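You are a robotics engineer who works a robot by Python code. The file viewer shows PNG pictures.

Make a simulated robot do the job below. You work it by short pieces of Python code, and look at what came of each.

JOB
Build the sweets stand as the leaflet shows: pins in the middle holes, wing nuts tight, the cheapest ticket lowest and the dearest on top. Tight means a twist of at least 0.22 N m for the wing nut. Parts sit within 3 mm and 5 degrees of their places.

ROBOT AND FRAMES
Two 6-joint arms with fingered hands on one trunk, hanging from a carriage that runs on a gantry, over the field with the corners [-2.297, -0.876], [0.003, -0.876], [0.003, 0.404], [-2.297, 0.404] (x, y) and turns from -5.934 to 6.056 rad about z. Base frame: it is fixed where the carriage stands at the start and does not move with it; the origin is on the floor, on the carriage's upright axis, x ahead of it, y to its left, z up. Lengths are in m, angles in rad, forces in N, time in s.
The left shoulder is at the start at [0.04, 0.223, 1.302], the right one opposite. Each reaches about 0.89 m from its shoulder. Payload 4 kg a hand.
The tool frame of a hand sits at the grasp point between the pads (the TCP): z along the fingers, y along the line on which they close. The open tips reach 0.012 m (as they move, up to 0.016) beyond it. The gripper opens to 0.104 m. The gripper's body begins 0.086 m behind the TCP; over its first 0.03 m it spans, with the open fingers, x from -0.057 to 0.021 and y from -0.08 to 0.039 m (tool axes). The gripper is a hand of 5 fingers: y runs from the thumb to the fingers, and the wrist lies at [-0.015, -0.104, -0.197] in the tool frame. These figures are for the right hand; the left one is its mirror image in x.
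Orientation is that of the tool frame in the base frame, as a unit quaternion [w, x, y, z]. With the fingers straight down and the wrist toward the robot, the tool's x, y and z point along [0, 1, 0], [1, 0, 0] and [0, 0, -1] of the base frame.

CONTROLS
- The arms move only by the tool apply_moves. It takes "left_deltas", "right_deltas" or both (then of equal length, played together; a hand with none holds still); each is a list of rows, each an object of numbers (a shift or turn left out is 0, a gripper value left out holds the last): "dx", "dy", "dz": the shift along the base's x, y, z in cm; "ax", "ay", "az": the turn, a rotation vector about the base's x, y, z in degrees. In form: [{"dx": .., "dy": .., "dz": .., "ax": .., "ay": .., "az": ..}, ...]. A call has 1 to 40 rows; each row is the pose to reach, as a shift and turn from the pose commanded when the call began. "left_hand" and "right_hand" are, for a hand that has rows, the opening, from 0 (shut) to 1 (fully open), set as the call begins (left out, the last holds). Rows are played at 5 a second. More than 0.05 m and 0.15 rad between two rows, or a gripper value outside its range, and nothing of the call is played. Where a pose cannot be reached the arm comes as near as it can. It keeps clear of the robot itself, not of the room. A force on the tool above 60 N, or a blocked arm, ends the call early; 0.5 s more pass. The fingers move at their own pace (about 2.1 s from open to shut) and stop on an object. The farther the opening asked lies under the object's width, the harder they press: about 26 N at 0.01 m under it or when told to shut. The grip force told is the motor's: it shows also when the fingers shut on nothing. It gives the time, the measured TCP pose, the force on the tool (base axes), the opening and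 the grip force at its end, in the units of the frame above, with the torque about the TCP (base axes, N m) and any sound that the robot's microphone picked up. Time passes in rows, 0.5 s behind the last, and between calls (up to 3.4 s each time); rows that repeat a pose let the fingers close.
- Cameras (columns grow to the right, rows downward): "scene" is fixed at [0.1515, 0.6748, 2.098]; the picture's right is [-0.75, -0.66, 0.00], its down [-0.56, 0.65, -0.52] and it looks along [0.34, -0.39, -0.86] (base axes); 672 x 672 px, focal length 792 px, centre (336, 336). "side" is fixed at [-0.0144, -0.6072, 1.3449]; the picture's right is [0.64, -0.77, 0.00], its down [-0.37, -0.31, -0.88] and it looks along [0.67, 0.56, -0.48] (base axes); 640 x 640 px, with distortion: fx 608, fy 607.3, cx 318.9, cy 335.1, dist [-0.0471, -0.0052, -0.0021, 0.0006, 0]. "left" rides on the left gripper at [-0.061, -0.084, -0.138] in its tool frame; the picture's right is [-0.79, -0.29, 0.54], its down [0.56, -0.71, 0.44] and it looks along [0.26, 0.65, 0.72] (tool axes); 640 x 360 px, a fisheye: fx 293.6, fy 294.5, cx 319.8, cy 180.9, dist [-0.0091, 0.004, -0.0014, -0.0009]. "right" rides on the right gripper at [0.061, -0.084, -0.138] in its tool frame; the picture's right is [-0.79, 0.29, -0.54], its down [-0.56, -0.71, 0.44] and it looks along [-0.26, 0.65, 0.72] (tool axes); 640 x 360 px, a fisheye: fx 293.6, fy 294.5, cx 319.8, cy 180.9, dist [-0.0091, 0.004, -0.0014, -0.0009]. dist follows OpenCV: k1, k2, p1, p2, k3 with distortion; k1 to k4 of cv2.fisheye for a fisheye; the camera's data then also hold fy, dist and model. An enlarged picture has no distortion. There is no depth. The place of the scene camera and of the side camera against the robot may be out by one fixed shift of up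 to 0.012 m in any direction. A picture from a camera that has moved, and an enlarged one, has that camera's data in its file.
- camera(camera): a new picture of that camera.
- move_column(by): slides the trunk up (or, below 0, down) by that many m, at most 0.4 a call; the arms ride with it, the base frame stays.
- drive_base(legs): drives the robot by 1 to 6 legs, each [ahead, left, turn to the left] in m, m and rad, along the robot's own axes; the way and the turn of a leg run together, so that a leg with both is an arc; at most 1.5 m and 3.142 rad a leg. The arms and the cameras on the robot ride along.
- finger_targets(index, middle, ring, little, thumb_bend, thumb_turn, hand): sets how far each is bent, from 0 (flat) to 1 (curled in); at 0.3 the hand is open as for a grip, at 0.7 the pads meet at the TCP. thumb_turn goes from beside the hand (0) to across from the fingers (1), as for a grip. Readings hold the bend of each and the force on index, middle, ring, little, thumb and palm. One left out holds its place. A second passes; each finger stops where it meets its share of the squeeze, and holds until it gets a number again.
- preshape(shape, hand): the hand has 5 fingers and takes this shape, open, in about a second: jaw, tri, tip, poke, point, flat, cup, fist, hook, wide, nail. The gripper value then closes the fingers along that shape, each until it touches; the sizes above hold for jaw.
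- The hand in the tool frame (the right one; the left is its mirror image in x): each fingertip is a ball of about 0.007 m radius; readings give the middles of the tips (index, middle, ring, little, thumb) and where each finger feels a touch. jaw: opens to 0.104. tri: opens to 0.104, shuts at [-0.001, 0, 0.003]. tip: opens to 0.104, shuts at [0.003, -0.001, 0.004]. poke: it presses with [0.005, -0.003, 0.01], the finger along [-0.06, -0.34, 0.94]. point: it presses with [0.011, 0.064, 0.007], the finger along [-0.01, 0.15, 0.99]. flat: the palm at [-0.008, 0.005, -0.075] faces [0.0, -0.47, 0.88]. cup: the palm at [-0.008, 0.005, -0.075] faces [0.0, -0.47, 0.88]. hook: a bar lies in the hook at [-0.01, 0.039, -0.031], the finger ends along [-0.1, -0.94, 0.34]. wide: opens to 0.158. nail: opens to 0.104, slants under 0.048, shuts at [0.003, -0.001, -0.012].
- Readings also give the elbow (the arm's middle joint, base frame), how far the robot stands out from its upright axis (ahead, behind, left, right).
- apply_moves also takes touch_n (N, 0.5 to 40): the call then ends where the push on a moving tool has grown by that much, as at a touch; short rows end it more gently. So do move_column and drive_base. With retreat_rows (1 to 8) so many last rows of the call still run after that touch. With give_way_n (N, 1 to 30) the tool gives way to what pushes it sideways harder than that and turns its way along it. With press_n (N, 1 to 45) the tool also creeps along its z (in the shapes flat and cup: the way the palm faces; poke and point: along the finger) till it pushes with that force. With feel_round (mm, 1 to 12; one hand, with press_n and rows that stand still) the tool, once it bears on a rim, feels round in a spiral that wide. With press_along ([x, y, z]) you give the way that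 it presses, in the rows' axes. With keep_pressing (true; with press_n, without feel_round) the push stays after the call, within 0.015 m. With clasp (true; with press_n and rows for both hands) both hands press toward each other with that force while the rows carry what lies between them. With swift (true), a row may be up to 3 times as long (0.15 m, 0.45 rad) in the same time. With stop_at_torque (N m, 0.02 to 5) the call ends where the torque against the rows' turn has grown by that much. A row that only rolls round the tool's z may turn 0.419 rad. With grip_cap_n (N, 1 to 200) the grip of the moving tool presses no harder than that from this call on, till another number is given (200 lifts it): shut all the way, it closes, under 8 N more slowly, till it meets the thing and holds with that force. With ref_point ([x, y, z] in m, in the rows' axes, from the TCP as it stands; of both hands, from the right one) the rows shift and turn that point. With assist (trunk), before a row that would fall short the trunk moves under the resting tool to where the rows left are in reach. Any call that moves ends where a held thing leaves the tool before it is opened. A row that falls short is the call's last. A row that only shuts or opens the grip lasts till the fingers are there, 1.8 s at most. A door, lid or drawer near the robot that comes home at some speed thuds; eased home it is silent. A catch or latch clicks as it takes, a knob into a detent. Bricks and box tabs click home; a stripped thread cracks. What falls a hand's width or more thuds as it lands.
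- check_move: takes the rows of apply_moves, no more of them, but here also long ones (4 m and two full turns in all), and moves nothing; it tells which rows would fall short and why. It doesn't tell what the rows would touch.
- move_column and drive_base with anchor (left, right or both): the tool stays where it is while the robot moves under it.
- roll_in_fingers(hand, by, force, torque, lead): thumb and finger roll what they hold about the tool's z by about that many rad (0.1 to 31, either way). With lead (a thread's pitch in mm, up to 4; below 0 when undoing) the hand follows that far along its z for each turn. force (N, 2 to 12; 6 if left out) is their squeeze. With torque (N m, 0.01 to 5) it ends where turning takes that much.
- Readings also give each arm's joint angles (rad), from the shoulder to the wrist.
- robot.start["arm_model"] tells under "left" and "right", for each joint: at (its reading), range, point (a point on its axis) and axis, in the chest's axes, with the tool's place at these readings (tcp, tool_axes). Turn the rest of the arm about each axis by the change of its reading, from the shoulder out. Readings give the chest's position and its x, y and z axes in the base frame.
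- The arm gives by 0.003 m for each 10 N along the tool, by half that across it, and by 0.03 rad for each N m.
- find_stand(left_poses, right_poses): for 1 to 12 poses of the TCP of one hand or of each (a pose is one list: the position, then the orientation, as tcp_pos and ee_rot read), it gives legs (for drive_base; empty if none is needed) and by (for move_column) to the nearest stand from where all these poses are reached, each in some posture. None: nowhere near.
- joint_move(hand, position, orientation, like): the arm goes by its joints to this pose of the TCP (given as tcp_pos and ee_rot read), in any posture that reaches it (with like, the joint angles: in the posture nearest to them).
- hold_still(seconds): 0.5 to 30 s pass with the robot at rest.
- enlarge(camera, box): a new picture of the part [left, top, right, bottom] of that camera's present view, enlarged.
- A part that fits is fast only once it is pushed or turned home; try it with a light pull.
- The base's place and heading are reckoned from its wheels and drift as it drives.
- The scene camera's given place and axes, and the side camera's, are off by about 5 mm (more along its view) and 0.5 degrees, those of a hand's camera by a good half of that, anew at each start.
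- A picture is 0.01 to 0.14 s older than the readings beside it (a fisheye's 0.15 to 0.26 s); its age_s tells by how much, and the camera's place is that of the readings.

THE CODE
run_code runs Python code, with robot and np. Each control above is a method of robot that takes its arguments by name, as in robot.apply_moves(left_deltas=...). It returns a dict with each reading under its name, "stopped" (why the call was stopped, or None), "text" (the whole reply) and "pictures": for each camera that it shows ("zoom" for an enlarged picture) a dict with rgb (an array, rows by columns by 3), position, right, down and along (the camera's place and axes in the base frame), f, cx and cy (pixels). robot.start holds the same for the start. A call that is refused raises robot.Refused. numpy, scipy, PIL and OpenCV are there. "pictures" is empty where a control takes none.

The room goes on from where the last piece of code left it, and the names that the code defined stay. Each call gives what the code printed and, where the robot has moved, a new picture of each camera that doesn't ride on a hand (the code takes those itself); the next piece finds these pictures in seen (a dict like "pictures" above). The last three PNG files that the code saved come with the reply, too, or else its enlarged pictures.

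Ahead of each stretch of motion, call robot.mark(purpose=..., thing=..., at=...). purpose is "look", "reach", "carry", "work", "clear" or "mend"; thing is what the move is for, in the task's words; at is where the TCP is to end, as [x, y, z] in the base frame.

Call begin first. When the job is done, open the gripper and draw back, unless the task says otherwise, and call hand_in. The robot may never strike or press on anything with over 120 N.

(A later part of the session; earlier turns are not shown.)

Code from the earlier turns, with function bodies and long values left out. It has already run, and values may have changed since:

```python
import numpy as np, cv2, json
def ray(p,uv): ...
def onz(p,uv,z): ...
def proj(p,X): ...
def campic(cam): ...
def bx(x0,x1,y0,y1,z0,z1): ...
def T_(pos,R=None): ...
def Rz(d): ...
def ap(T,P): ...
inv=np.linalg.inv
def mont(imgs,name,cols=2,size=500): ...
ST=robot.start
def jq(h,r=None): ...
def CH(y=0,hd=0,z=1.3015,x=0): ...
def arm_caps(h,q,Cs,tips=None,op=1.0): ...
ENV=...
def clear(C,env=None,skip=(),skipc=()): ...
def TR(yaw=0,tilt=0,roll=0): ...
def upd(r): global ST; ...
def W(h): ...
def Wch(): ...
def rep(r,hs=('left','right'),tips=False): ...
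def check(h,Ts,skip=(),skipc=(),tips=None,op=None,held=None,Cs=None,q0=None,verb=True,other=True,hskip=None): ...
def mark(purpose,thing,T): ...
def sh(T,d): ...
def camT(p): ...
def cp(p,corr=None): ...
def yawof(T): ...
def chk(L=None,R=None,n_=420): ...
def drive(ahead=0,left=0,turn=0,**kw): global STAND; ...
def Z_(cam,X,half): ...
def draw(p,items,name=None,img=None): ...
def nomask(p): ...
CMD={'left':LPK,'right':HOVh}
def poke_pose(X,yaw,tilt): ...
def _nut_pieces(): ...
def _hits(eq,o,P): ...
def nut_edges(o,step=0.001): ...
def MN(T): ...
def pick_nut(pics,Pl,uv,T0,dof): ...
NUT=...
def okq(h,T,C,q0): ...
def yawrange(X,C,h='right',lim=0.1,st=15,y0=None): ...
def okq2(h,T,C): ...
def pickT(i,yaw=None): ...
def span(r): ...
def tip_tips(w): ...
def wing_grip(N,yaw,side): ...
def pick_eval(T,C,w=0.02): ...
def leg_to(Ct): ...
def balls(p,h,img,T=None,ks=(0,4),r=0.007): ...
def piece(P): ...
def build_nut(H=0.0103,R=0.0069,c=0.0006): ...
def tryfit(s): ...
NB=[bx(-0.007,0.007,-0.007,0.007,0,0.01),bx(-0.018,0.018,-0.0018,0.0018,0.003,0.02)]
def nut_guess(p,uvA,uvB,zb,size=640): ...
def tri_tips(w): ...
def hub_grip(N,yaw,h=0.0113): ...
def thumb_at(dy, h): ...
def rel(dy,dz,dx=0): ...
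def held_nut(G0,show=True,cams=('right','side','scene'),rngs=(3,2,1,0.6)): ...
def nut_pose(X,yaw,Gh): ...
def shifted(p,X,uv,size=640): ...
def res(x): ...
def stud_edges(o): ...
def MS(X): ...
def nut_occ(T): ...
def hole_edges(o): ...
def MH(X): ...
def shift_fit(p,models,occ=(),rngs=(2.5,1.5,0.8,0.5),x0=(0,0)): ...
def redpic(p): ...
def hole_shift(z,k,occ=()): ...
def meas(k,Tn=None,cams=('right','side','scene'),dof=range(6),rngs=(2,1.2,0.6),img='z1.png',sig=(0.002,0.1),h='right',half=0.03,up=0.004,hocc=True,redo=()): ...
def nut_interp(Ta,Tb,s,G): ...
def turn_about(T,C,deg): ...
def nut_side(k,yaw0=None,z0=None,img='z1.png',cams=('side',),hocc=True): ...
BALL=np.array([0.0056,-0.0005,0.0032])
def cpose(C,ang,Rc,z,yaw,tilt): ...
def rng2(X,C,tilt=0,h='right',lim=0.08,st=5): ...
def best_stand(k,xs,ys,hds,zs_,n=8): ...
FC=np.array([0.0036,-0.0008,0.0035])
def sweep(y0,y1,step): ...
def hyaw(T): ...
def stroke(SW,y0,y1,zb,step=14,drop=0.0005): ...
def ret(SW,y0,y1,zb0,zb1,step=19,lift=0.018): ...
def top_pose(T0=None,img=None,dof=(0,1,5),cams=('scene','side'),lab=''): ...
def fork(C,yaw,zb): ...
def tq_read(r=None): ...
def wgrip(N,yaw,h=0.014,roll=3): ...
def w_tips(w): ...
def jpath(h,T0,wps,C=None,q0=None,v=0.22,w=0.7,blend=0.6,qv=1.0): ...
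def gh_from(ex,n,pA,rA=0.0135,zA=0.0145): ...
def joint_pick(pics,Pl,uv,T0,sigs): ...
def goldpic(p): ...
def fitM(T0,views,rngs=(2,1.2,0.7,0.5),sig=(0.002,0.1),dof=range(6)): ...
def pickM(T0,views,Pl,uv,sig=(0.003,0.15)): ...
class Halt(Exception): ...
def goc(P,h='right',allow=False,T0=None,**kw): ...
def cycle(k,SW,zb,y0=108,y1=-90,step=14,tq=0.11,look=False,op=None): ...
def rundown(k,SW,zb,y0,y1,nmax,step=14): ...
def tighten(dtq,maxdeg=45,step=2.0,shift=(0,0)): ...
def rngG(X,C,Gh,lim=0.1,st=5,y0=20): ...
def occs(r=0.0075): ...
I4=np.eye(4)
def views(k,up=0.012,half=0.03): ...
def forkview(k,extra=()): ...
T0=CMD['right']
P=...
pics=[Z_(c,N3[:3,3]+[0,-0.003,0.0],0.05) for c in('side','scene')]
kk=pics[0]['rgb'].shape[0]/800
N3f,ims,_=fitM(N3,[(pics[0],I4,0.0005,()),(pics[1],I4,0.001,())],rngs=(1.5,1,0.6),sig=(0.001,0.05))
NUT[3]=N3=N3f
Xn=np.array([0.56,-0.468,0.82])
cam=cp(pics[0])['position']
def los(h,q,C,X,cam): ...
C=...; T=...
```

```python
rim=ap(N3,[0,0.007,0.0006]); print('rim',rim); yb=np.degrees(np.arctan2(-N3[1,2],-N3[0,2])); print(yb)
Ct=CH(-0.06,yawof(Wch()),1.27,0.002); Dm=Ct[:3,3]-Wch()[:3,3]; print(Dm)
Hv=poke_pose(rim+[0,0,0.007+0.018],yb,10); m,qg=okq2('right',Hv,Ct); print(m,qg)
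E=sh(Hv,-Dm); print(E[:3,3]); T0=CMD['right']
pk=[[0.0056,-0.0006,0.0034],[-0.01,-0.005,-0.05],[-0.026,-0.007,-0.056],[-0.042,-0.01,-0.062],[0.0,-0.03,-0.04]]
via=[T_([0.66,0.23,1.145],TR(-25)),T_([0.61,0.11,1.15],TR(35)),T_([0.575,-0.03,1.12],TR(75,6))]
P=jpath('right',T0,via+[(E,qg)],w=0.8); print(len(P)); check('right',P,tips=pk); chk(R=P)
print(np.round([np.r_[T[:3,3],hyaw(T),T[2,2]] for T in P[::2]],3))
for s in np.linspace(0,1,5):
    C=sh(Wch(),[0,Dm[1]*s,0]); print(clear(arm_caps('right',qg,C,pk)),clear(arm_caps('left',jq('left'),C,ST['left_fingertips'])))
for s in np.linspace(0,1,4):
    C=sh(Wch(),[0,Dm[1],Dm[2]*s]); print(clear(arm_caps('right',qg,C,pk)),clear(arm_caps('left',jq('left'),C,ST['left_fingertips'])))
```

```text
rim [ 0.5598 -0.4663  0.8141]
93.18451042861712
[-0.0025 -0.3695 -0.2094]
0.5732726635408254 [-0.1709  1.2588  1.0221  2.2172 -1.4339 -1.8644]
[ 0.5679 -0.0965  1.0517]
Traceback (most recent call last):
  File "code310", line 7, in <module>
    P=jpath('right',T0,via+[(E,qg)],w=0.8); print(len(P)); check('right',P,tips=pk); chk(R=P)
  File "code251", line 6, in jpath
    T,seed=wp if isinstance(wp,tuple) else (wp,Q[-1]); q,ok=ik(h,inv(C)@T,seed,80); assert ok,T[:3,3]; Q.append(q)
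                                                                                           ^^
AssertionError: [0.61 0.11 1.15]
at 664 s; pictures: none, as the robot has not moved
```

```python
for via in ([T_([0.69,0.22,1.14],TR(-20)),T_([0.68,0.10,1.145],TR(40)),T_([0.63,-0.03,1.12],TR(78,6))],
            [T_([0.69,0.24,1.14],TR(-10)),T_([0.68,0.14,1.145],TR(50)),T_([0.63,-0.02,1.12],TR(85,6))],
            [T_([0.69,0.25,1.135],TR(0)),T_([0.66,0.15,1.135],TR(65)),T_([0.60,-0.01,1.125],TR(90,8))]):
    try:
        P=jpath('right',T0,via+[(E,qg)],w=0.8); print(len(P)); check('right',P,tips=pk)
        print(np.round([np.r_[T[:3,3],hyaw(T),T[2,2]] for T in P[::3]],3))
    except AssertionError as e: print('fail',e)
for s in np.linspace(0,1,5):
    C=sh(Wch(),[0,Dm[1]*s,0]); print(clear(arm_caps('right',qg,C,pk)),clear(arm_caps('left',jq('left'),C,ST['left_fingertips'])))
for s in np.linspace(0,1,4):
    C=sh(Wch(),[0,Dm[1],Dm[2]*s]); print(clear(arm_caps('right',qg,C,pk)),clear(arm_caps('left',jq('left'),C,ST['left_fingertips'])))
```

```text
26
  right 26 rows; margin 0.14 maxdq 0.20 clear (0.0154, 'red', 't0', 17) self (0.336, 'upper', 'upper', 0) held (9,) q [-0.17  1.26  1.02  2.22 -1.43 -1.86]
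[[  0.693   0.281   1.124 -72.135  -1.   ]
 [  0.696   0.252   1.119 -51.872  -0.997]
 [  0.695   0.218   1.13  -24.626  -0.999]
 [  0.707   0.153   1.117   2.808  -1.   ]
 [  0.695   0.106   1.129  29.196  -1.   ]
 [  0.655   0.061   1.112  50.965  -0.995]
 [  0.623   0.003   1.095  67.647  -0.992]
 [  0.619  -0.045   1.103  79.873  -0.996]
 [  0.575  -0.094   1.058  91.962  -0.987]]
26
  right 26 rows; margin 0.14 maxdq 0.20 clear (0.0177, 'red', 't0', 18) self (0.336, 'upper', 'upper', 0) held (9,) q [-0.17  1.26  1.02  2.22 -1.43 -1.86]
[[  0.693   0.282   1.124 -72.177  -1.   ]
 [  0.696   0.265   1.117 -52.401  -0.995]
 [  0.694   0.247   1.127 -25.38   -0.997]
 [  0.699   0.215   1.127   1.394  -1.   ]
 [  0.699   0.165   1.124  28.598  -0.999]
 [  0.671   0.119   1.124  53.954  -0.999]
 [  0.635   0.038   1.097  73.582  -0.995]
 [  0.618  -0.032   1.099  85.934  -0.995]
 [  0.574  -0.091   1.056  92.617  -0.986]]
28
  right 28 rows; margin 0.14 maxdq 0.20 clear (0.013, 'nutP--', 't0', 21) self (0.336, 'upper', 'upper', 0) held (9,) q [-0.17  1.26  1.02  2.22 -1.43 -1.86]
[[  0.693   0.283   1.124 -72.212  -1.   ]
 [  0.696   0.27    1.113 -52.758  -0.994]
 [  0.696   0.257   1.117 -25.852  -0.993]
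 [  0.693   0.243   1.126   0.619  -1.   ]
 [  0.692   0.201   1.113  27.548  -0.998]
 [  0.673   0.161   1.121  54.43   -0.999]
 [  0.624   0.093   1.101  75.836  -0.997]
 [  0.591   0.014   1.102  87.3    -0.993]
 [  0.595  -0.061   1.095  91.315  -0.989]
 [  0.568  -0.097   1.052  93.185  -0.985]]
(0.078, 'nutP--', 'f1') (0.1171, 'shelving', 'f3')
(0.1688, 'red', 'f1') (0.2095, 'shelving', 'f3')
(0.205, 'head', 't0') (0.3018, 'shelving', 'f3')
(0.205, 'head', 't0') (0.345, 'red', 'f0')
(0.2109, 'rack', 't0') (0.307, 'red', 'f0')
(0.2109, 'rack', 't0') (0.307, 'red', 'f0')
(0.143, 'rack', 't0') (0.3064, 'red', 'f0')
(0.0781, 'rack', 't0') (0.2989, 'table', 't0')
(0.0172, 'nut3', 't0') (0.277, 'table', 'f0')
at 664 s; pictures: none, as the robot has not moved
```

```python
via=[T_([0.69,0.24,1.15],TR(-10)),T_([0.68,0.14,1.165],TR(50)),T_([0.63,-0.02,1.145],TR(85,6))]
P=jpath('right',T0,via+[(E,qg)],w=0.72); check('right',P,tips=pk); assert chk(R=P)
mark('reach','wing nut',poke_pose(rim+[0,0,0.007],yb,10))
r=upd(robot.preshape(shape='poke',hand='right'))
r=goc(P,tips=True)
a,l,t=leg_to(Ct); r=drive(float(a),float(l),0)
r=upd(robot.move_column(by=float(1.27-Wch()[2,3]))); rep(r,['right'],True); CMD['right']=W('right'); CMD['left']=W('left')
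zs=[Z_(c,N3[:3,3]+[0,0,0.012],0.04) for c in('right','side','scene')]
mont([balls(z,'right',draw(z,[MN(N3),(ENV['rack'][0][:1],np.eye(4))]),ks=(0,)) for z in zs if z is not None],'z1.png',3,640)
print(ap(W('right'),BALL)-rim)
```

```text
right 28 rows; margin 0.13 maxdq 0.20 clear (0.022, 'nutP++', 't0', 2) self (0.336, 'upper', 'upper', 0) held (9,) q [-0.17  1.26  1.02  2.22 -1.43 -1.86]
  check_move: every row is in reach
t 671.2 stopped: None
  right [ 0.5671 -0.096   1.0539] F [0.2, 0.2, 0.2] M [0.01, 0.01, 0.01] w 0.0002 grip 0.0 poke ff [0.0, 0.0, 0.1, 0.0, 0.0, 0.0]
   tips [[0.0046, -0.0023, 0.0025], [-0.0096, -0.0036, -0.0469], [-0.0257, -0.008, -0.0541], [-0.0426, -0.0099, -0.0622], [0.0068, -0.0026, -0.0414]] bend [0.71, 0.93, 0.95, 0.96, 1.0, 1.0]
   right joints allow a turn about the tool's z of: [0.349, -0.698]
t 673.9 stopped: None
  left [0.2075 0.3827 1.0595] F [-0.7, -0.5, 0.8] M [-0.01, 0.03, 0.01] w 0.0306 grip 0.0 tri ff [0.0, 0.0, 0.1, 0.0, 0.0, 0.0]
  right [ 0.5642 -0.4771  1.052 ] F [1.4, -0.6, 0.0] M [0.03, 0.03, 0.0] w 0.0002 grip 0.0 poke ff [0.0, 0.0, 0.0, 0.1, 0.0, 0.1]
  odo [0.0028, -0.0742, 0.492] chest [0.0052, -0.0701, 1.4797] yaw 28.57
t 677.0 stopped: None
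  right [ 0.5642 -0.4767  0.8446] F [-0.4, -0.4, 0.4] M [0.02, 0.0, 0.01] w 0.0002 grip 0.0 poke ff [0.0, 0.1, 0.0, 0.0, 0.0, 0.0]
   tips [[0.0046, -0.0023, 0.0025], [-0.0096, -0.0036, -0.0469], [-0.0257, -0.008, -0.0541], [-0.0426, -0.0099, -0.0622], [0.0068, -0.0026, -0.0414]] bend [0.71, 0.93, 0.95, 0.96, 1.0, 1.0]
[-0.0011 -0.0106  0.0272]
at 677 s; pictures: scene, side, z1.png
```

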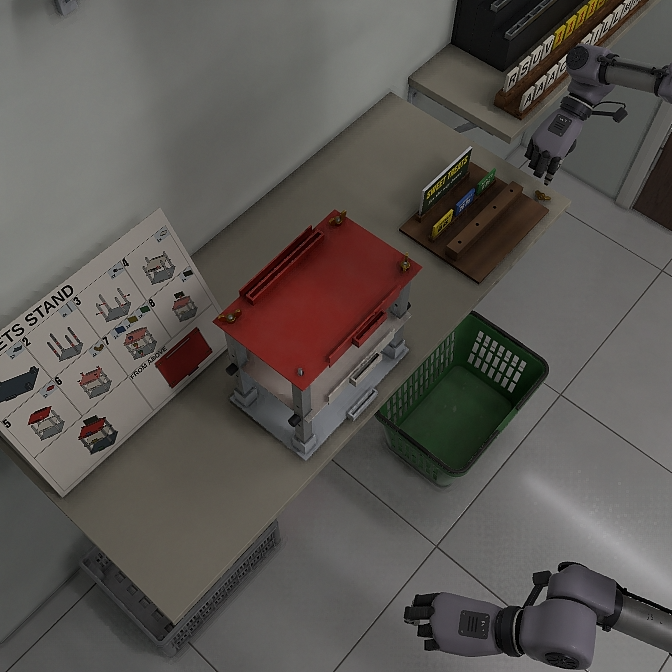

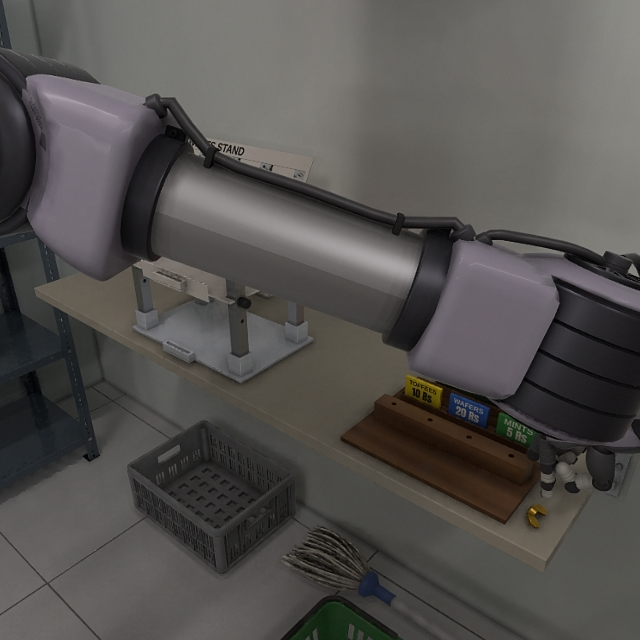

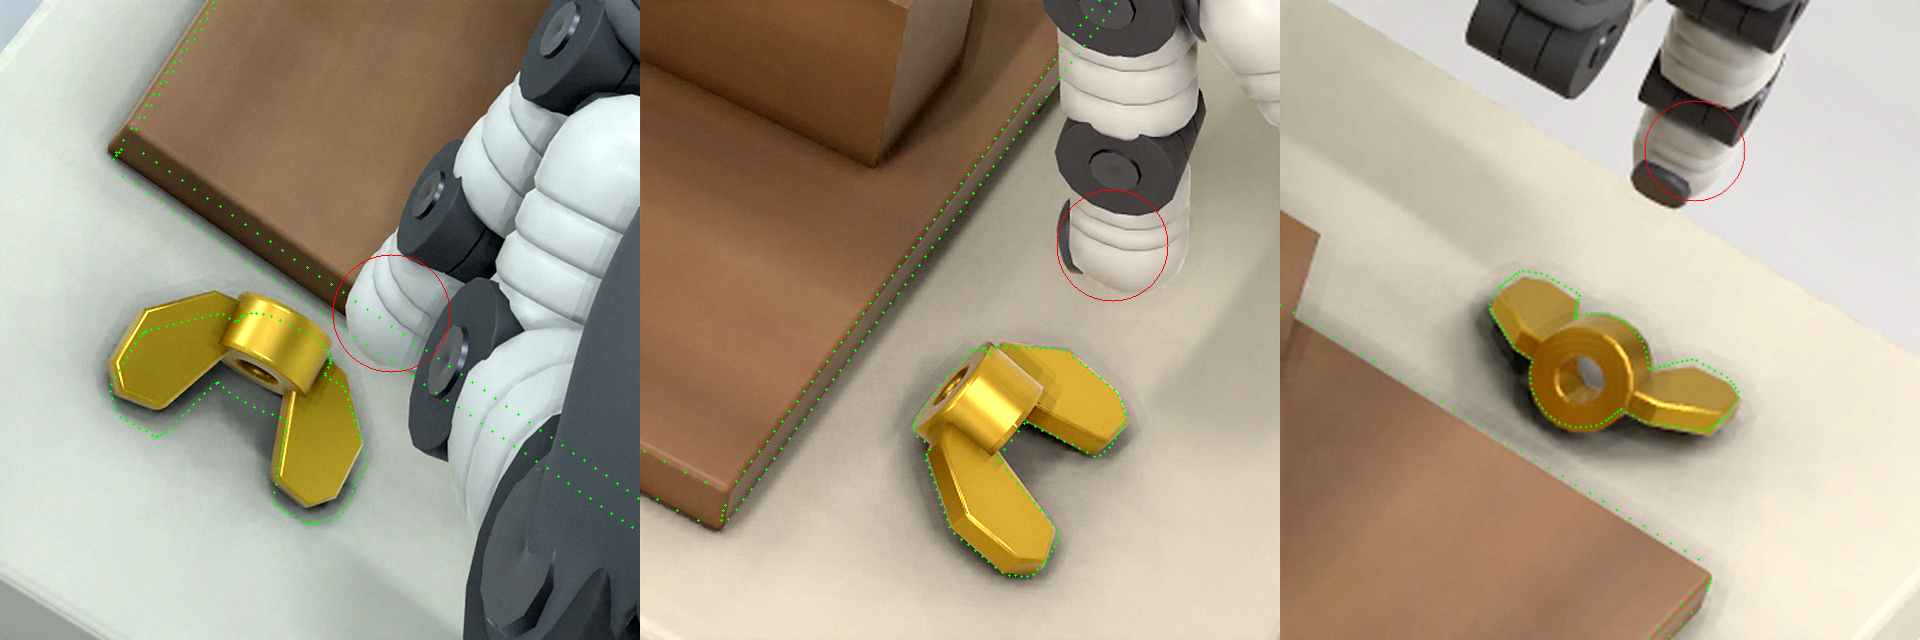

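```python
def tri2(pv,size=640):
    A=np.zeros((3,3)); b=np.zeros(3); R_=[]
    for p,uv in pv:
        o,d=ray(cp(p),np.array(uv,float)*p['rgb'].shape[0]/size); d=d/np.linalg.norm(d); M=np.eye(3)-np.outer(d,d); A+=M; b+=M@o; R_.append((M,o))
    X=np.linalg.solve(A,b); print('  miss',[round(float(np.linalg.norm(M@(X-o)))*1000,2) for M,o in R_]); return X
zh=dict(zs[0]); nomask(zh)
Th,ims,_=fitM(sh(N3,[0,0.003,0]),[(zh,I4,0.00001,())],rngs=(3,2,1,0.6),sig=(0.003,0.03),dof=(0,1,5)); print('hand cam nut - model',(Th[:3,3]-N3[:3,3])*1000)
Bc=tri2([(zs[1],(490,232)),(zs[2],(405,150))]); Bw=ap(W('right'),BALL); print(Bc,Bw,(Bc-Bw)*1000)
q=cp(zs[0]); kq=640/zs[0]['rgb'].shape[0]; print('ball in hand cam',proj(q,Bw)*kq,proj(q,Bc+Th[:3,3]-N3[:3,3])*kq)
mont(ims,'z1.png',1,640)
```

```text
fitM d [-1.4 -0.2  0. ] [ 0. -0. -1.] shifts [-0. -0.  0.] n [68]
hand cam nut - model [-1.4433  2.7803  0.    ]
  miss [1.15, 1.15]
[ 0.5618 -0.4792  0.8416] [ 0.5586 -0.4769  0.8413] [ 3.1995 -2.2901  0.3353]
ball in hand cam [[386.7292 298.1992]] [[401.1534 302.1327]]
at 677 s; pictures: z1.png
```

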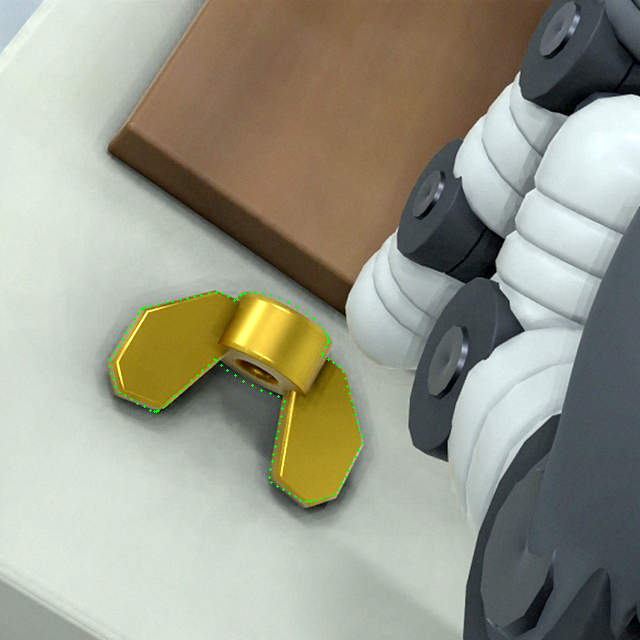

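```python
Bc=Bc+[0,-0.0004,0]; dB=Bc-Bw   # true ball = W ball + dB
T0=W('right'); D=rim+[0,0.0003,0.007]-Bc; print(D)
P=[sh(T0,D*[.35,.35,.15]),sh(T0,D*[.8,.8,.4]),sh(T0,D*[1,1,0]+[0,0,D[2]+0.007]),sh(T0,D+[0,0,0.003]),sh(T0,D+[0,0,0.001]),sh(T0,D+[0,0,-0.0005]),sh(T0,D+[0,0,-0.002])]
mark('reach','wing nut',sh(T0,D)); r=goc(P,T0=T0,allow=True,touch_n=1.5,tips=True)
print('ball-rim',(ap(W('right'),BALL)+dB-rim)*1000)
zs=[Z_(c,N3[:3,3]+[0,-0.005,0.008],0.035) for c in('right','side','scene')]
mont([draw(z,[MN(Th if z['cam']=='right' else N3)]) for z in zs if z is not None],'z1.png',3,640)
```

```text
[-0.0021  0.0136 -0.0206]
t 679.2 stopped: stopped in row 7 (right hand): the force on the tool changed by as much as was asked; the commanded pose now lies on the row's line, as far along as the tool got
  right [ 0.563 -0.463  0.825] F [-0.3, 0.5, 0.1] M [-0.01, 0.02, 0.0] w 0.0002 grip 0.1 poke ff [1.3, 0.1, 0.0, 0.0, 0.0, 0.1]
   tips [[0.0051, -0.0003, 0.0032], [-0.0096, -0.0036, -0.0469], [-0.0257, -0.008, -0.0541], [-0.0426, -0.0099, -0.0622], [0.0068, -0.0026, -0.0414]] bend [0.71, 0.93, 0.95, 0.96, 1.0, 1.0]
   right_touch: [[0.006, -0.0013, 0.0096], -, -, -, -] | right joints allow a turn about the tool's z of: [0.524, -0.873] | stopped in row 7 (right hand): the force on the tool changed by as much as was asked; the commanded pose now lies on the row's line, as far along as the tool got
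ball-rim [0.8143 0.3311 7.9691]
at 679 s; pictures: scene, side, z1.png
```

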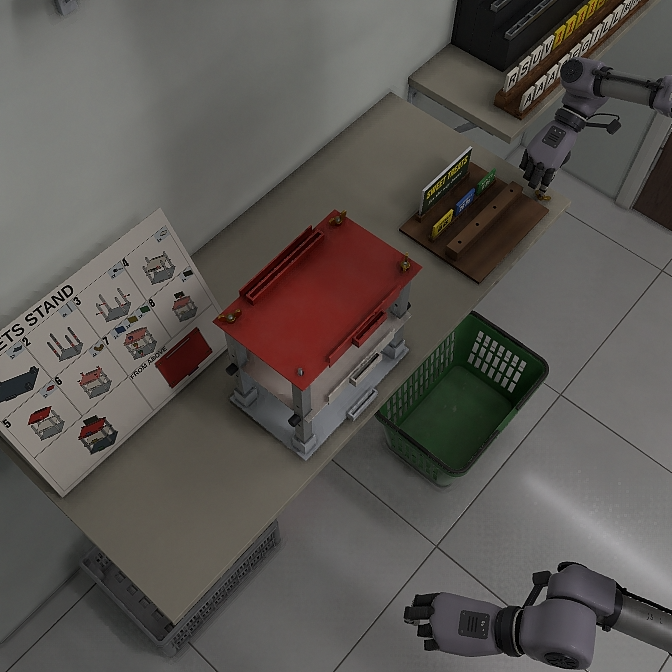

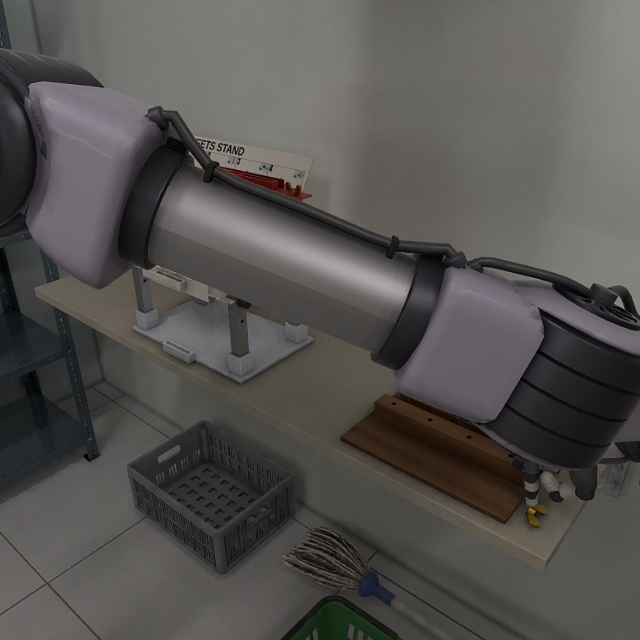

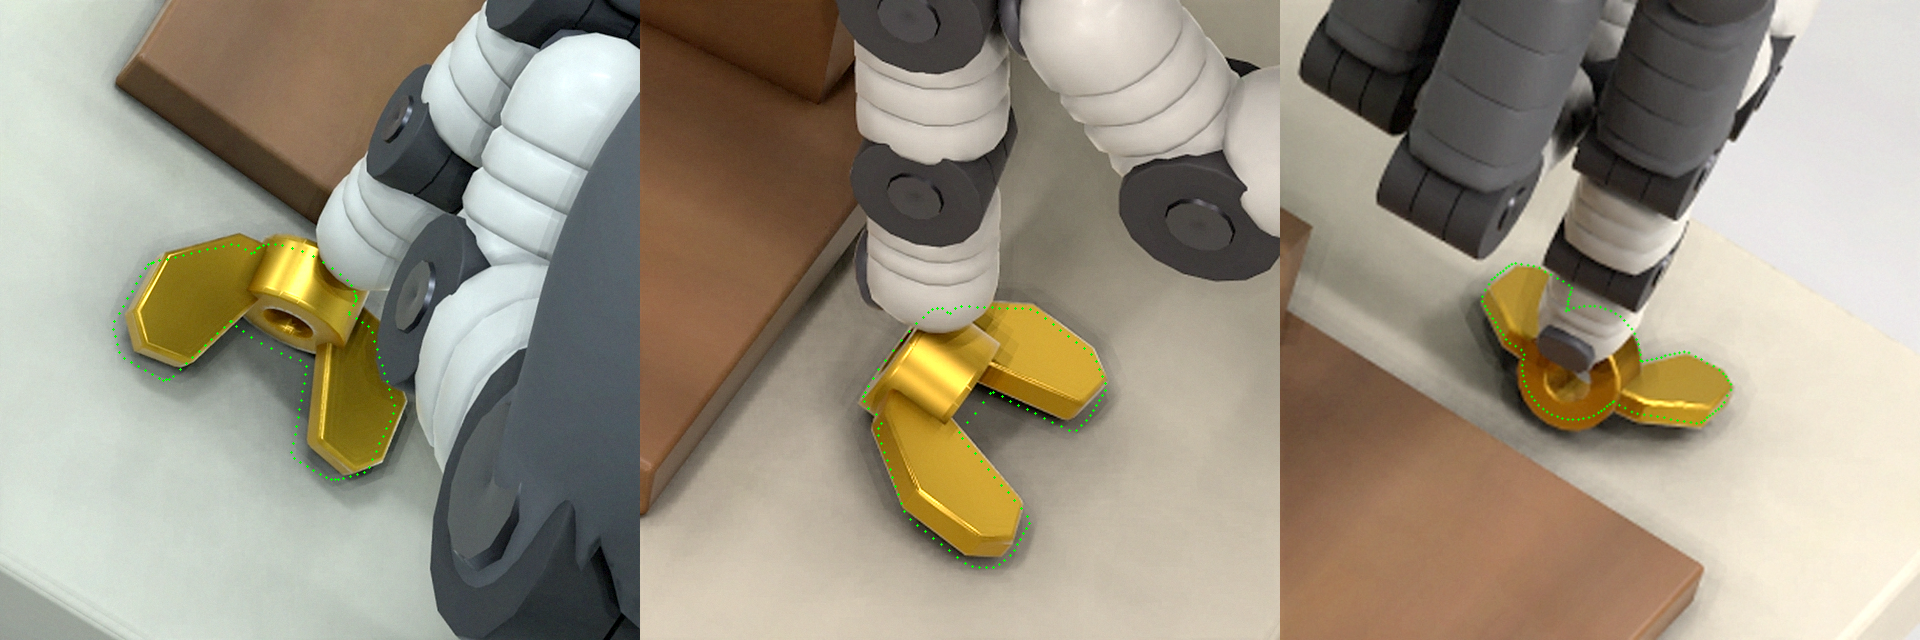

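```python
T0=CMD['right']; u=np.array([np.cos(np.radians(yb)),np.sin(np.radians(yb)),0])
P=[sh(T0,-u*s+[0,0,-0.0005]) for s in (0.002,0.006,0.011,0.016,0.020,0.022)]
mark('work','wing nut',P[-1]); r=goc(P,allow=True,tips=True)
Np=sh(N3,-u*0.021)
zs=[Z_(c,Np[:3,3]+[0,-0.005,0.008],0.035) for c in('right','side','scene')]
mont([draw(z,[MN(sh(Np,-dB*[1,1,0]) if z['cam']=='right' else Np)]) for z in zs if z is not None],'z1.png',3,640)
```

```text
t 680.9 stopped: None
  right [ 0.564  -0.4853  0.8239] F [-0.6, 0.4, -0.1] M [0.03, -0.01, -0.02] w 0.0002 grip 0.1 poke ff [0.8, 0.0, 0.0, 0.0, 0.0, 0.0]
   tips [[0.0052, -0.0009, 0.0029], [-0.0096, -0.0036, -0.0469], [-0.0257, -0.008, -0.0541], [-0.0426, -0.0099, -0.0622], [0.0068, -0.0026, -0.0414]] bend [0.71, 0.93, 0.95, 0.96, 1.0, 1.0]
   right_touch: [[0.0081, 0.0012, 0.009], -, -, -, -] | right joints allow a turn about the tool's z of: [0.524, -0.698]
at 681 s; pictures: scene, side, z1.png
```

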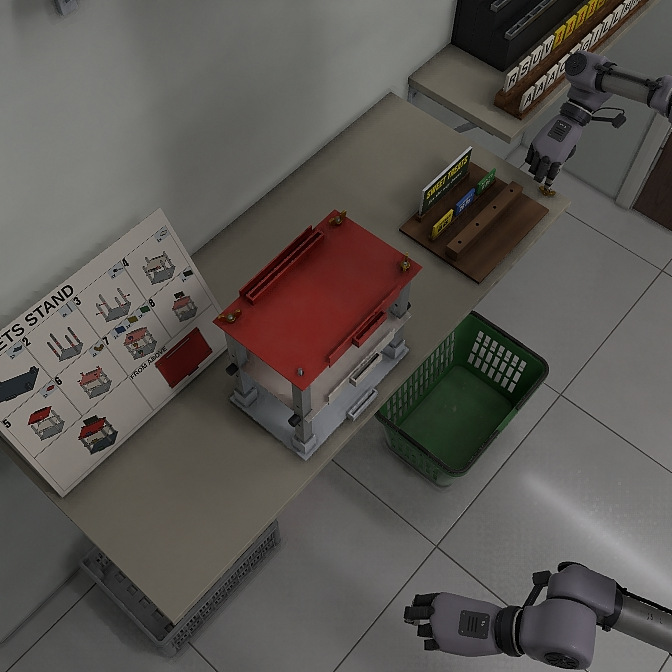

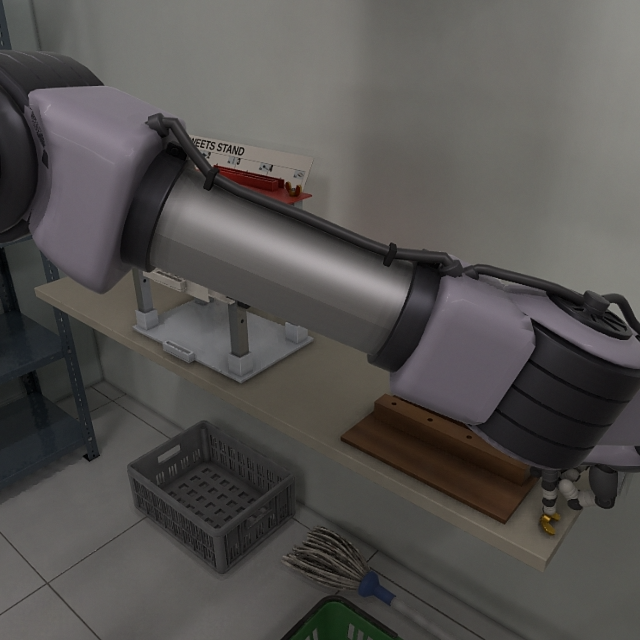

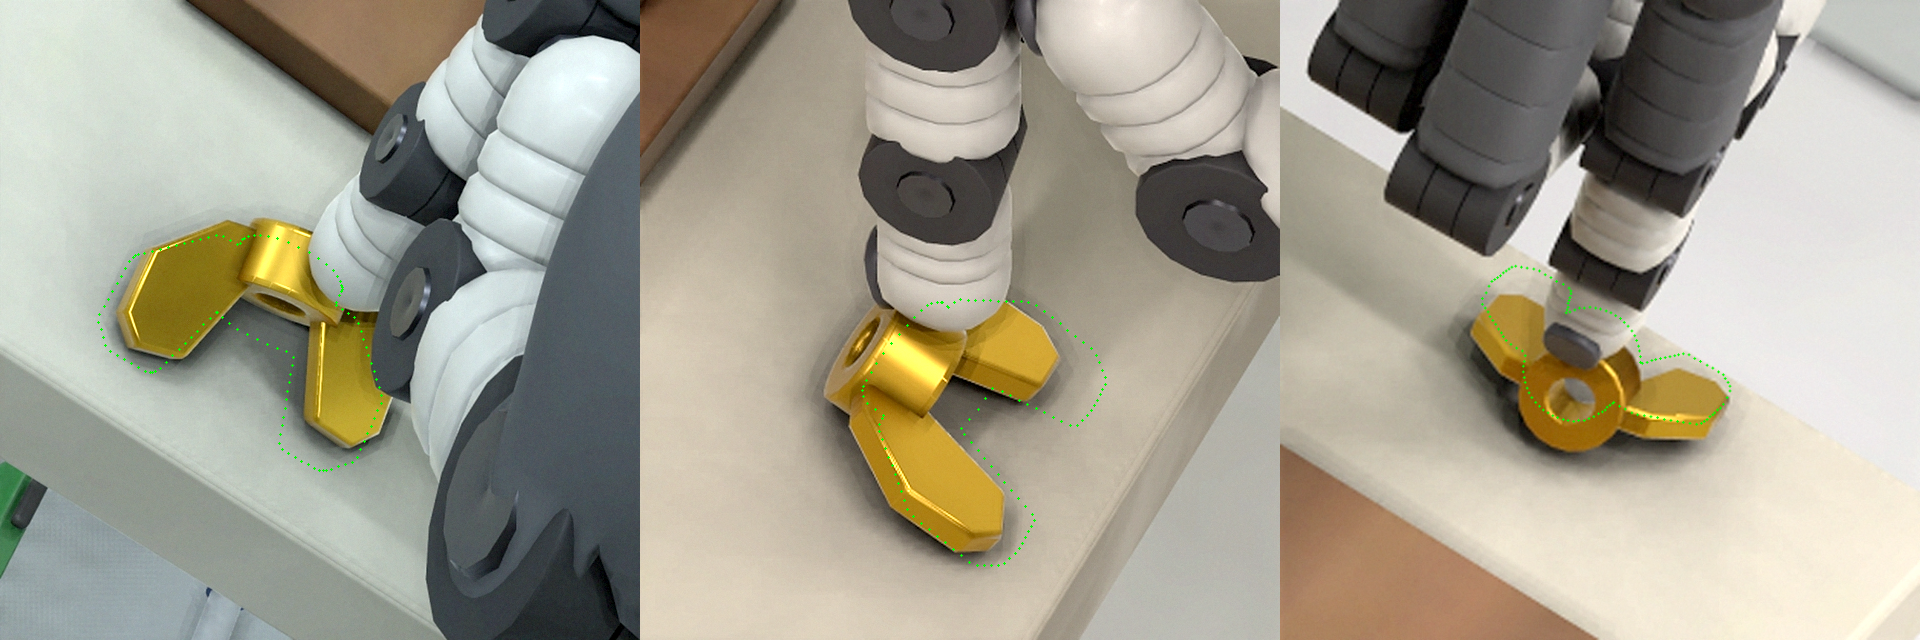

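```python
G0=turn_about(sh(N3,-u*0.017),N3[:3,3]-u*0.017,7)
Bt=ap(W('right'),BALL)+dB; ob=[([bx(-.007,.007,-.007,.007,-.007,.04)],T_(Bt))]
Nn,ims,_=fitM(G0,[(zs[1],I4,0.0003,ob),(zs[2],I4,0.001,ob),(zs[0],T_(-dB*[1,1,0]),0.002,ob)],rngs=(3,2,1.2,0.7),sig=(0.002,0.1))
print(Nn); yb2=np.degrees(np.arctan2(-Nn[1,2],-Nn[0,2])); print('heading',yb2)
Bc2=tri2([(zs[1],(945-640,268)),(zs[2],(1590-1280,302))]); print(Bc2,Bt)
print('ball in nut frame',ap(inv(Nn),Bt)*1000,ap(inv(Nn),Bc2)*1000)
for z,im in zip((zs[1],zs[2]),ims):
    q=cp(z); c=proj(q,Bt)[0]; cv2.circle(im,(int(c[0]),int(c[1])),int(np.linalg.norm(proj(q,Bt+0.007*q['right'])[0]-c)),(255,0,0),1)
mont(ims,'z1.png',3,640)
```

```text
fitM d [-1.9 -0.1 -0.5] [-4.2  0.4 -1.2] shifts [-0.  -0.  -0.  -0.7  0.6 -0.3  1.4 -2.1  2.1] n [67, 81, 70]
[[ 0.9885  0.0502  0.1427  0.5588]
 [ 0.1512 -0.2978 -0.9426 -0.4802]
 [-0.0048  0.9533 -0.302   0.8073]
 [ 0.      0.      0.      1.    ]]
heading 98.61130690308171
  miss [0.2, 0.2]
[ 0.5623 -0.4863  0.82  ] [ 0.5616 -0.4882  0.8209]
ball in nut frame [ 1.526  15.4964  3.8921] [ 2.4519 14.1192  2.4627]
at 681 s; pictures: z1.png
```

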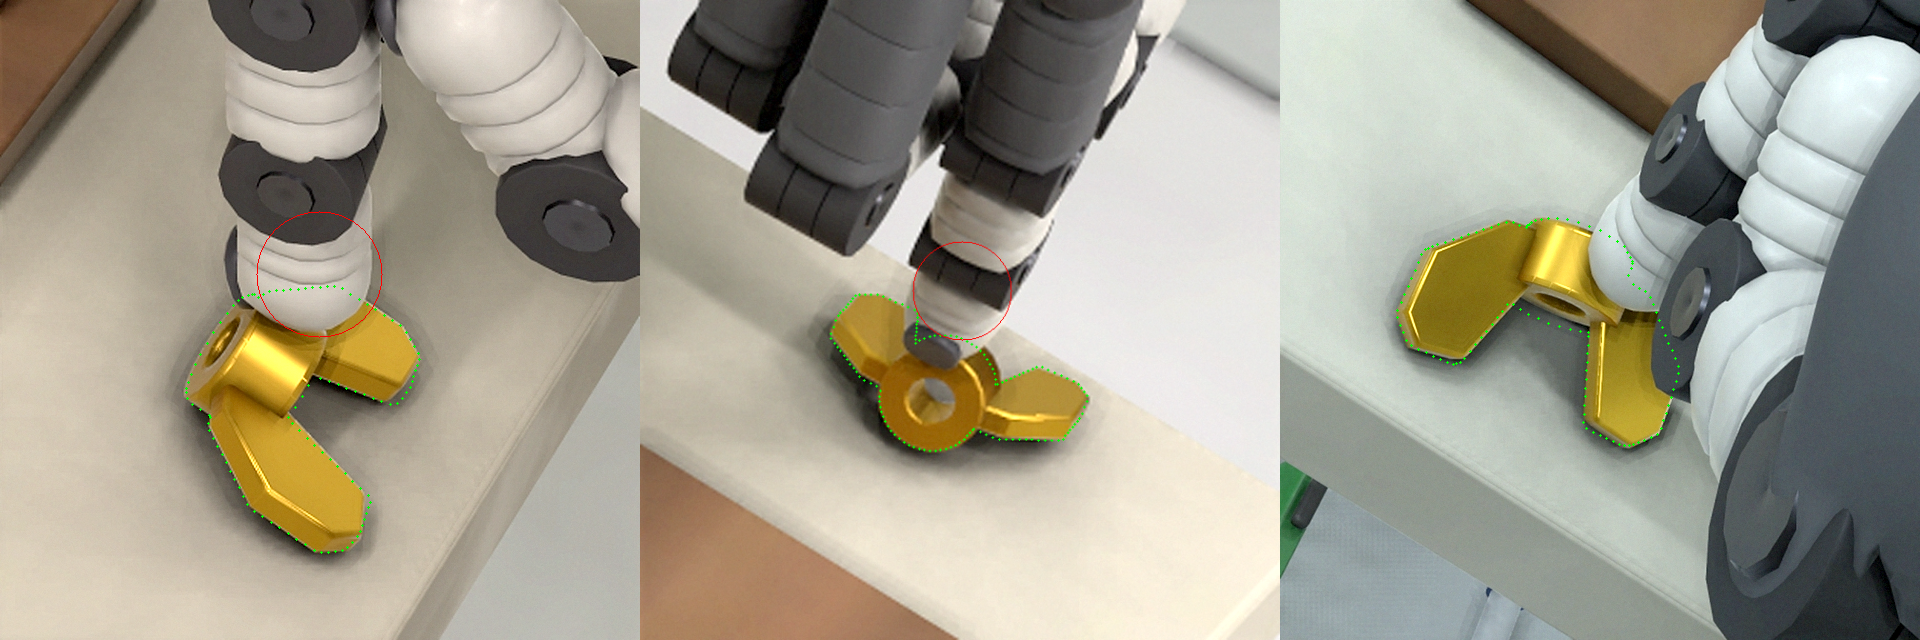

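```python
T0=CMD['right']; u=np.array([np.cos(np.radians(yb2)),np.sin(np.radians(yb2)),0])
tr=[(1.3,-0.5),(3.2,-1.0),(5.5,-1.5),(8,-1.1),(10.5,-0.8),(13,-0.7),(16,-1.0),(19,-1.9),(22,-3.2),(25,-4.6),(28.5,-4.6),(32,-2),(34,3)]
P=[sh(T0,u*a_/1000+[0,0,b_/1000]) for a_,b_ in tr]; check('right',P,skip=('nut3',))
mark('work','wing nut',P[-1]); r=goc(P,allow=True,tips=True)
Nu=T_([*(Nn[:3,3]+u*0.0095)[:2],0.7988],Rz(yb2-90))
zs=[Z_(c,Nu[:3,3]+[0,0,0.01],0.04) for c in('right','side','scene')]
mont([draw(z,[MN(sh(Nu,-dB*[1,1,0]) if z['cam']=='right' else Nu)]) for z in zs if z is not None],'z1.png',3,640)
```

```text
right 13 rows; margin 0.52 maxdq 0.03 clear (0.0069, 'rack', 't0', 10) self (0.336, 'upper', 'upper', 0) held (9,) q [-0.24  1.25  1.12  2.24 -1.34 -1.84]
t 684.0 stopped: None
  right [ 0.5583 -0.4532  0.8286] F [-0.2, 0.5, 0.7] M [-0.04, 0.02, 0.0] w 0.0002 grip 0.0 poke ff [0.0, 0.0, 0.2, 0.1, 0.0, 0.1]
   tips [[0.0053, 0.0001, 0.003], [-0.0096, -0.0036, -0.0469], [-0.0257, -0.008, -0.0541], [-0.0426, -0.0099, -0.0622], [0.0068, -0.0026, -0.0414]] bend [0.71, 0.93, 0.95, 0.96, 1.0, 1.0]
   right joints allow a turn about the tool's z of: [0.349, -0.873]
at 684 s; pictures: scene, side, z1.png
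```

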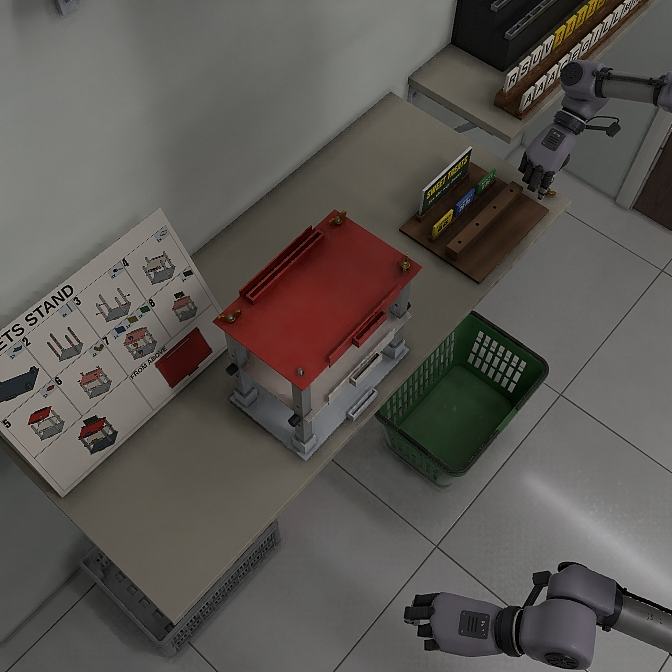

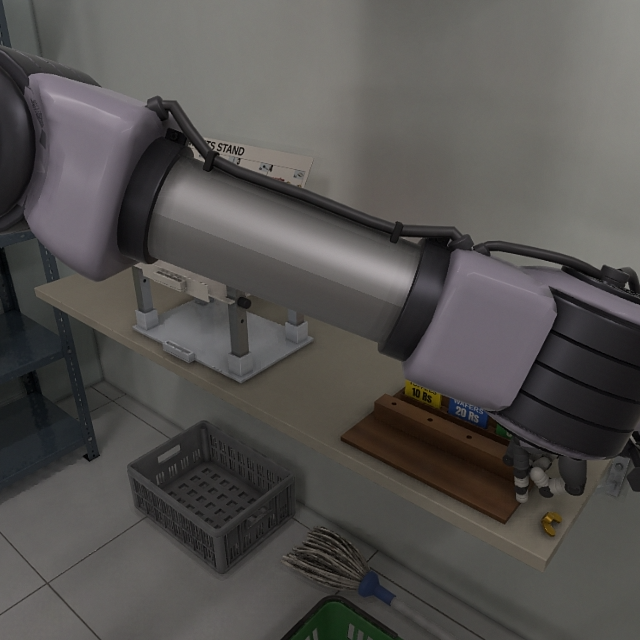

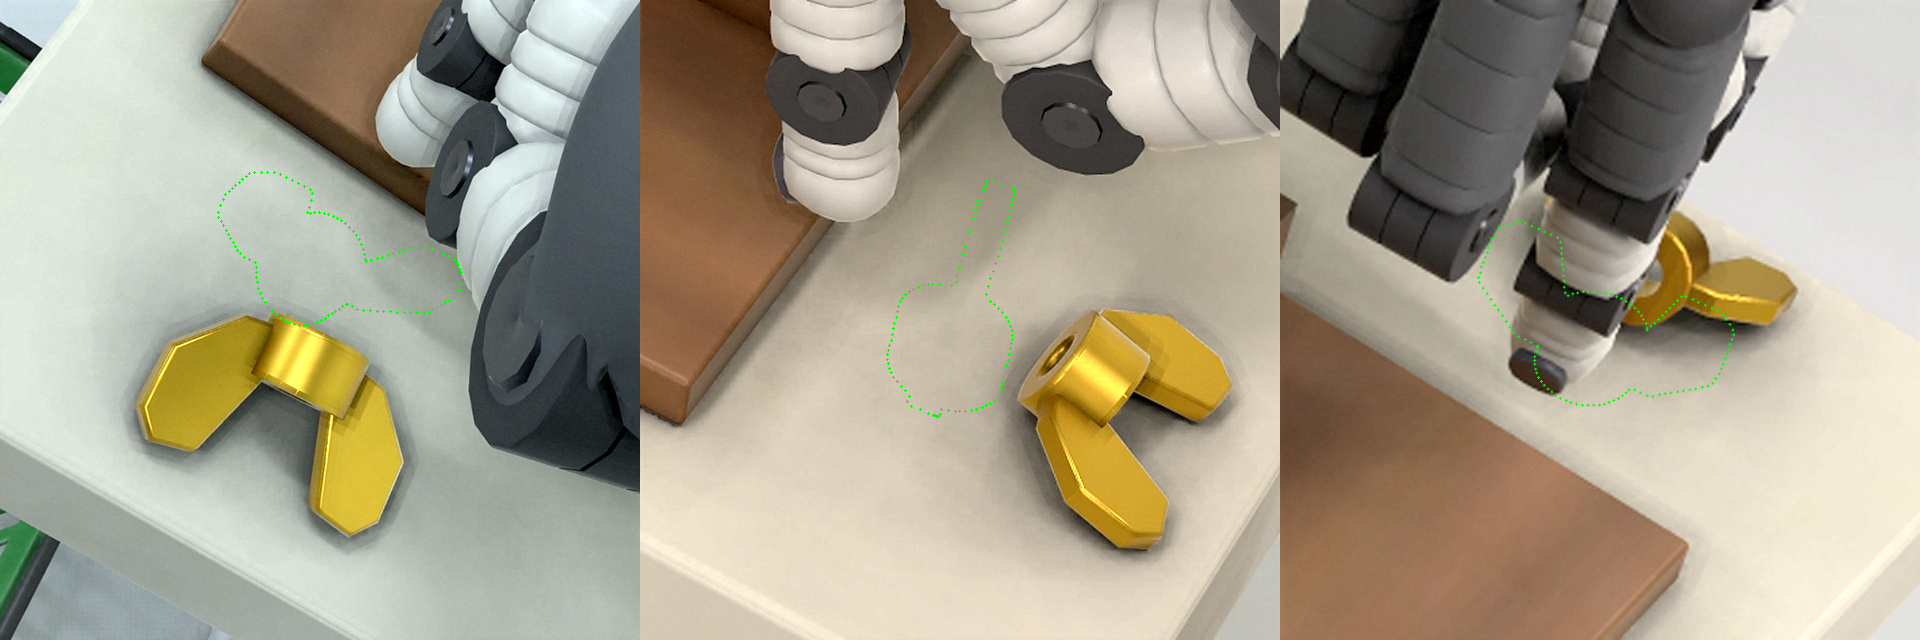

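```python
Bt=ap(W('right'),BALL)+dB; ob=[([bx(-.008,.008,-.008,.008,-.009,.06)],T_(Bt))]
G0=turn_about(sh(Nn,[0,-0.003,0]),Nn[:3,3],-5)
Nn2,ims,_=fitM(G0,[(zs[1],I4,0.0003,ob),(zs[2],I4,0.001,ob),(zs[0],T_(-dB*[1,1,0]),0.002,ob)],rngs=(3,2,1.2,0.7),sig=(0.002,0.1))
print(Nn2); yb3=np.degrees(np.arctan2(-Nn2[1,2],-Nn2[0,2])); print('heading',yb3,'wing tips',ap(Nn2,[[.012,0,.02],[-.012,0,.02]]))
Bc3=tri2([(zs[1],(843-640,164)),(zs[2],(1562-1280,338))]); print(Bc3,Bt,(Bc3-ap(W('right'),BALL))*1000)
for z,im in zip((zs[1],zs[2]),ims):
    q=cp(z); c=proj(q,Bc3)[0]; cv2.circle(im,(int(c[0]),int(c[1])),int(np.linalg.norm(proj(q,Bc3+0.007*q['right'])[0]-c)),(255,0,0),1)
mont(ims,'z1.png',3,640)
```

```text
fitM d [0.3 0.6 0.9] [ 5.3 -1.   0.9] shifts [ 0.   0.   0.  -0.6  0.3 -0.6  0.3 -1.1  3.1] n [80, 47, 83]
[[ 0.9967  0.0127  0.0806  0.5589]
 [ 0.0792 -0.3882 -0.9182 -0.4826]
 [ 0.0196  0.9215 -0.3879  0.8082]
 [ 0.      0.      0.      1.    ]]
heading 95.01534474286876 wing tips [[ 0.5724 -0.5     0.8007]
 [ 0.5485 -0.5019  0.8002]]
  miss [1.11, 1.11]
[ 0.5559 -0.4529  0.8236] [ 0.5559 -0.4561  0.8257] [ 3.189   0.5474 -1.7114]
at 684 s; pictures: z1.png
```

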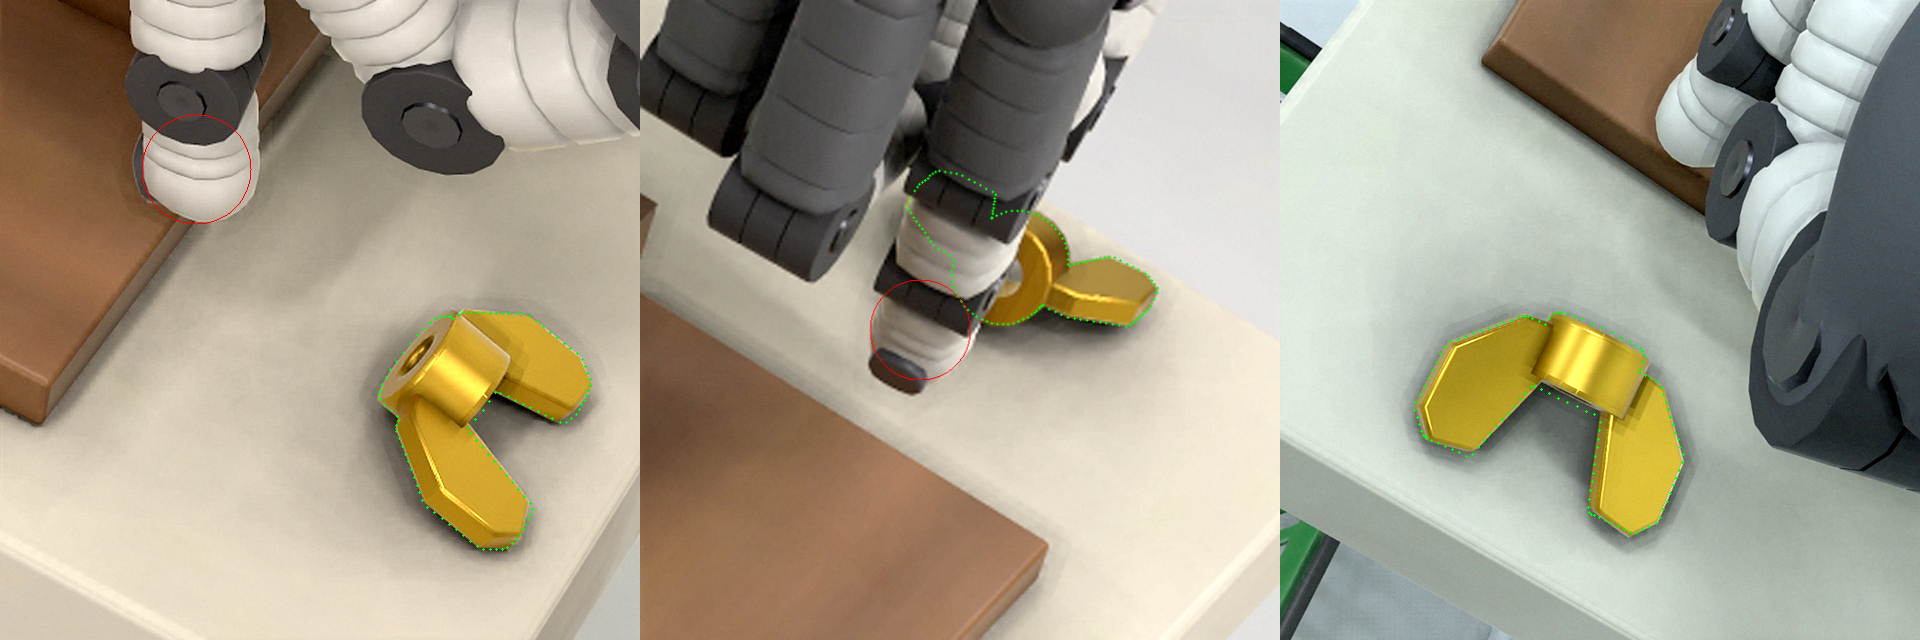

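```python
def camshift(z,d):
    z=dict(z); T=camT(cp(z)); T[:3,3]-=np.array(d); z['Tw']=T; return z
za=camshift(zs[1],[0,0,0]); zb_=camshift(zs[2],[-.0006,.0003,-.0006]); zc=camshift(zs[0],-dB*[1,1,0]+np.array([.0003,-.0011,.0031]))
Bc3=tri2([(za,(203,165)),(zb_,(284,340)),(zc,(431,113))]); print(Bc3,(Bc3-ap(W('right'),BALL))*1000)
ims=[]
for z in (za,zb_,zc):
    im=draw(z,[MN(Nn2)]); q=cp(z); c=proj(q,Bc3)[0]; cv2.circle(im,(int(c[0]),int(c[1])),int(np.linalg.norm(proj(q,Bc3+0.007*q['right'])[0]-c)),(255,0,0),1); ims.append(im)
mont(ims,'z1.png',3,640)
print('cmd-W',(CMD['right']-W('right'))[:3,3]*1000)
```

```text
miss [0.58, 1.03, 0.52]
[ 0.5563 -0.4531  0.8238] [ 3.5546  0.3472 -1.4986]
cmd-W [ 0.7963  1.8378 -1.1103]
at 684 s; pictures: z1.png
```

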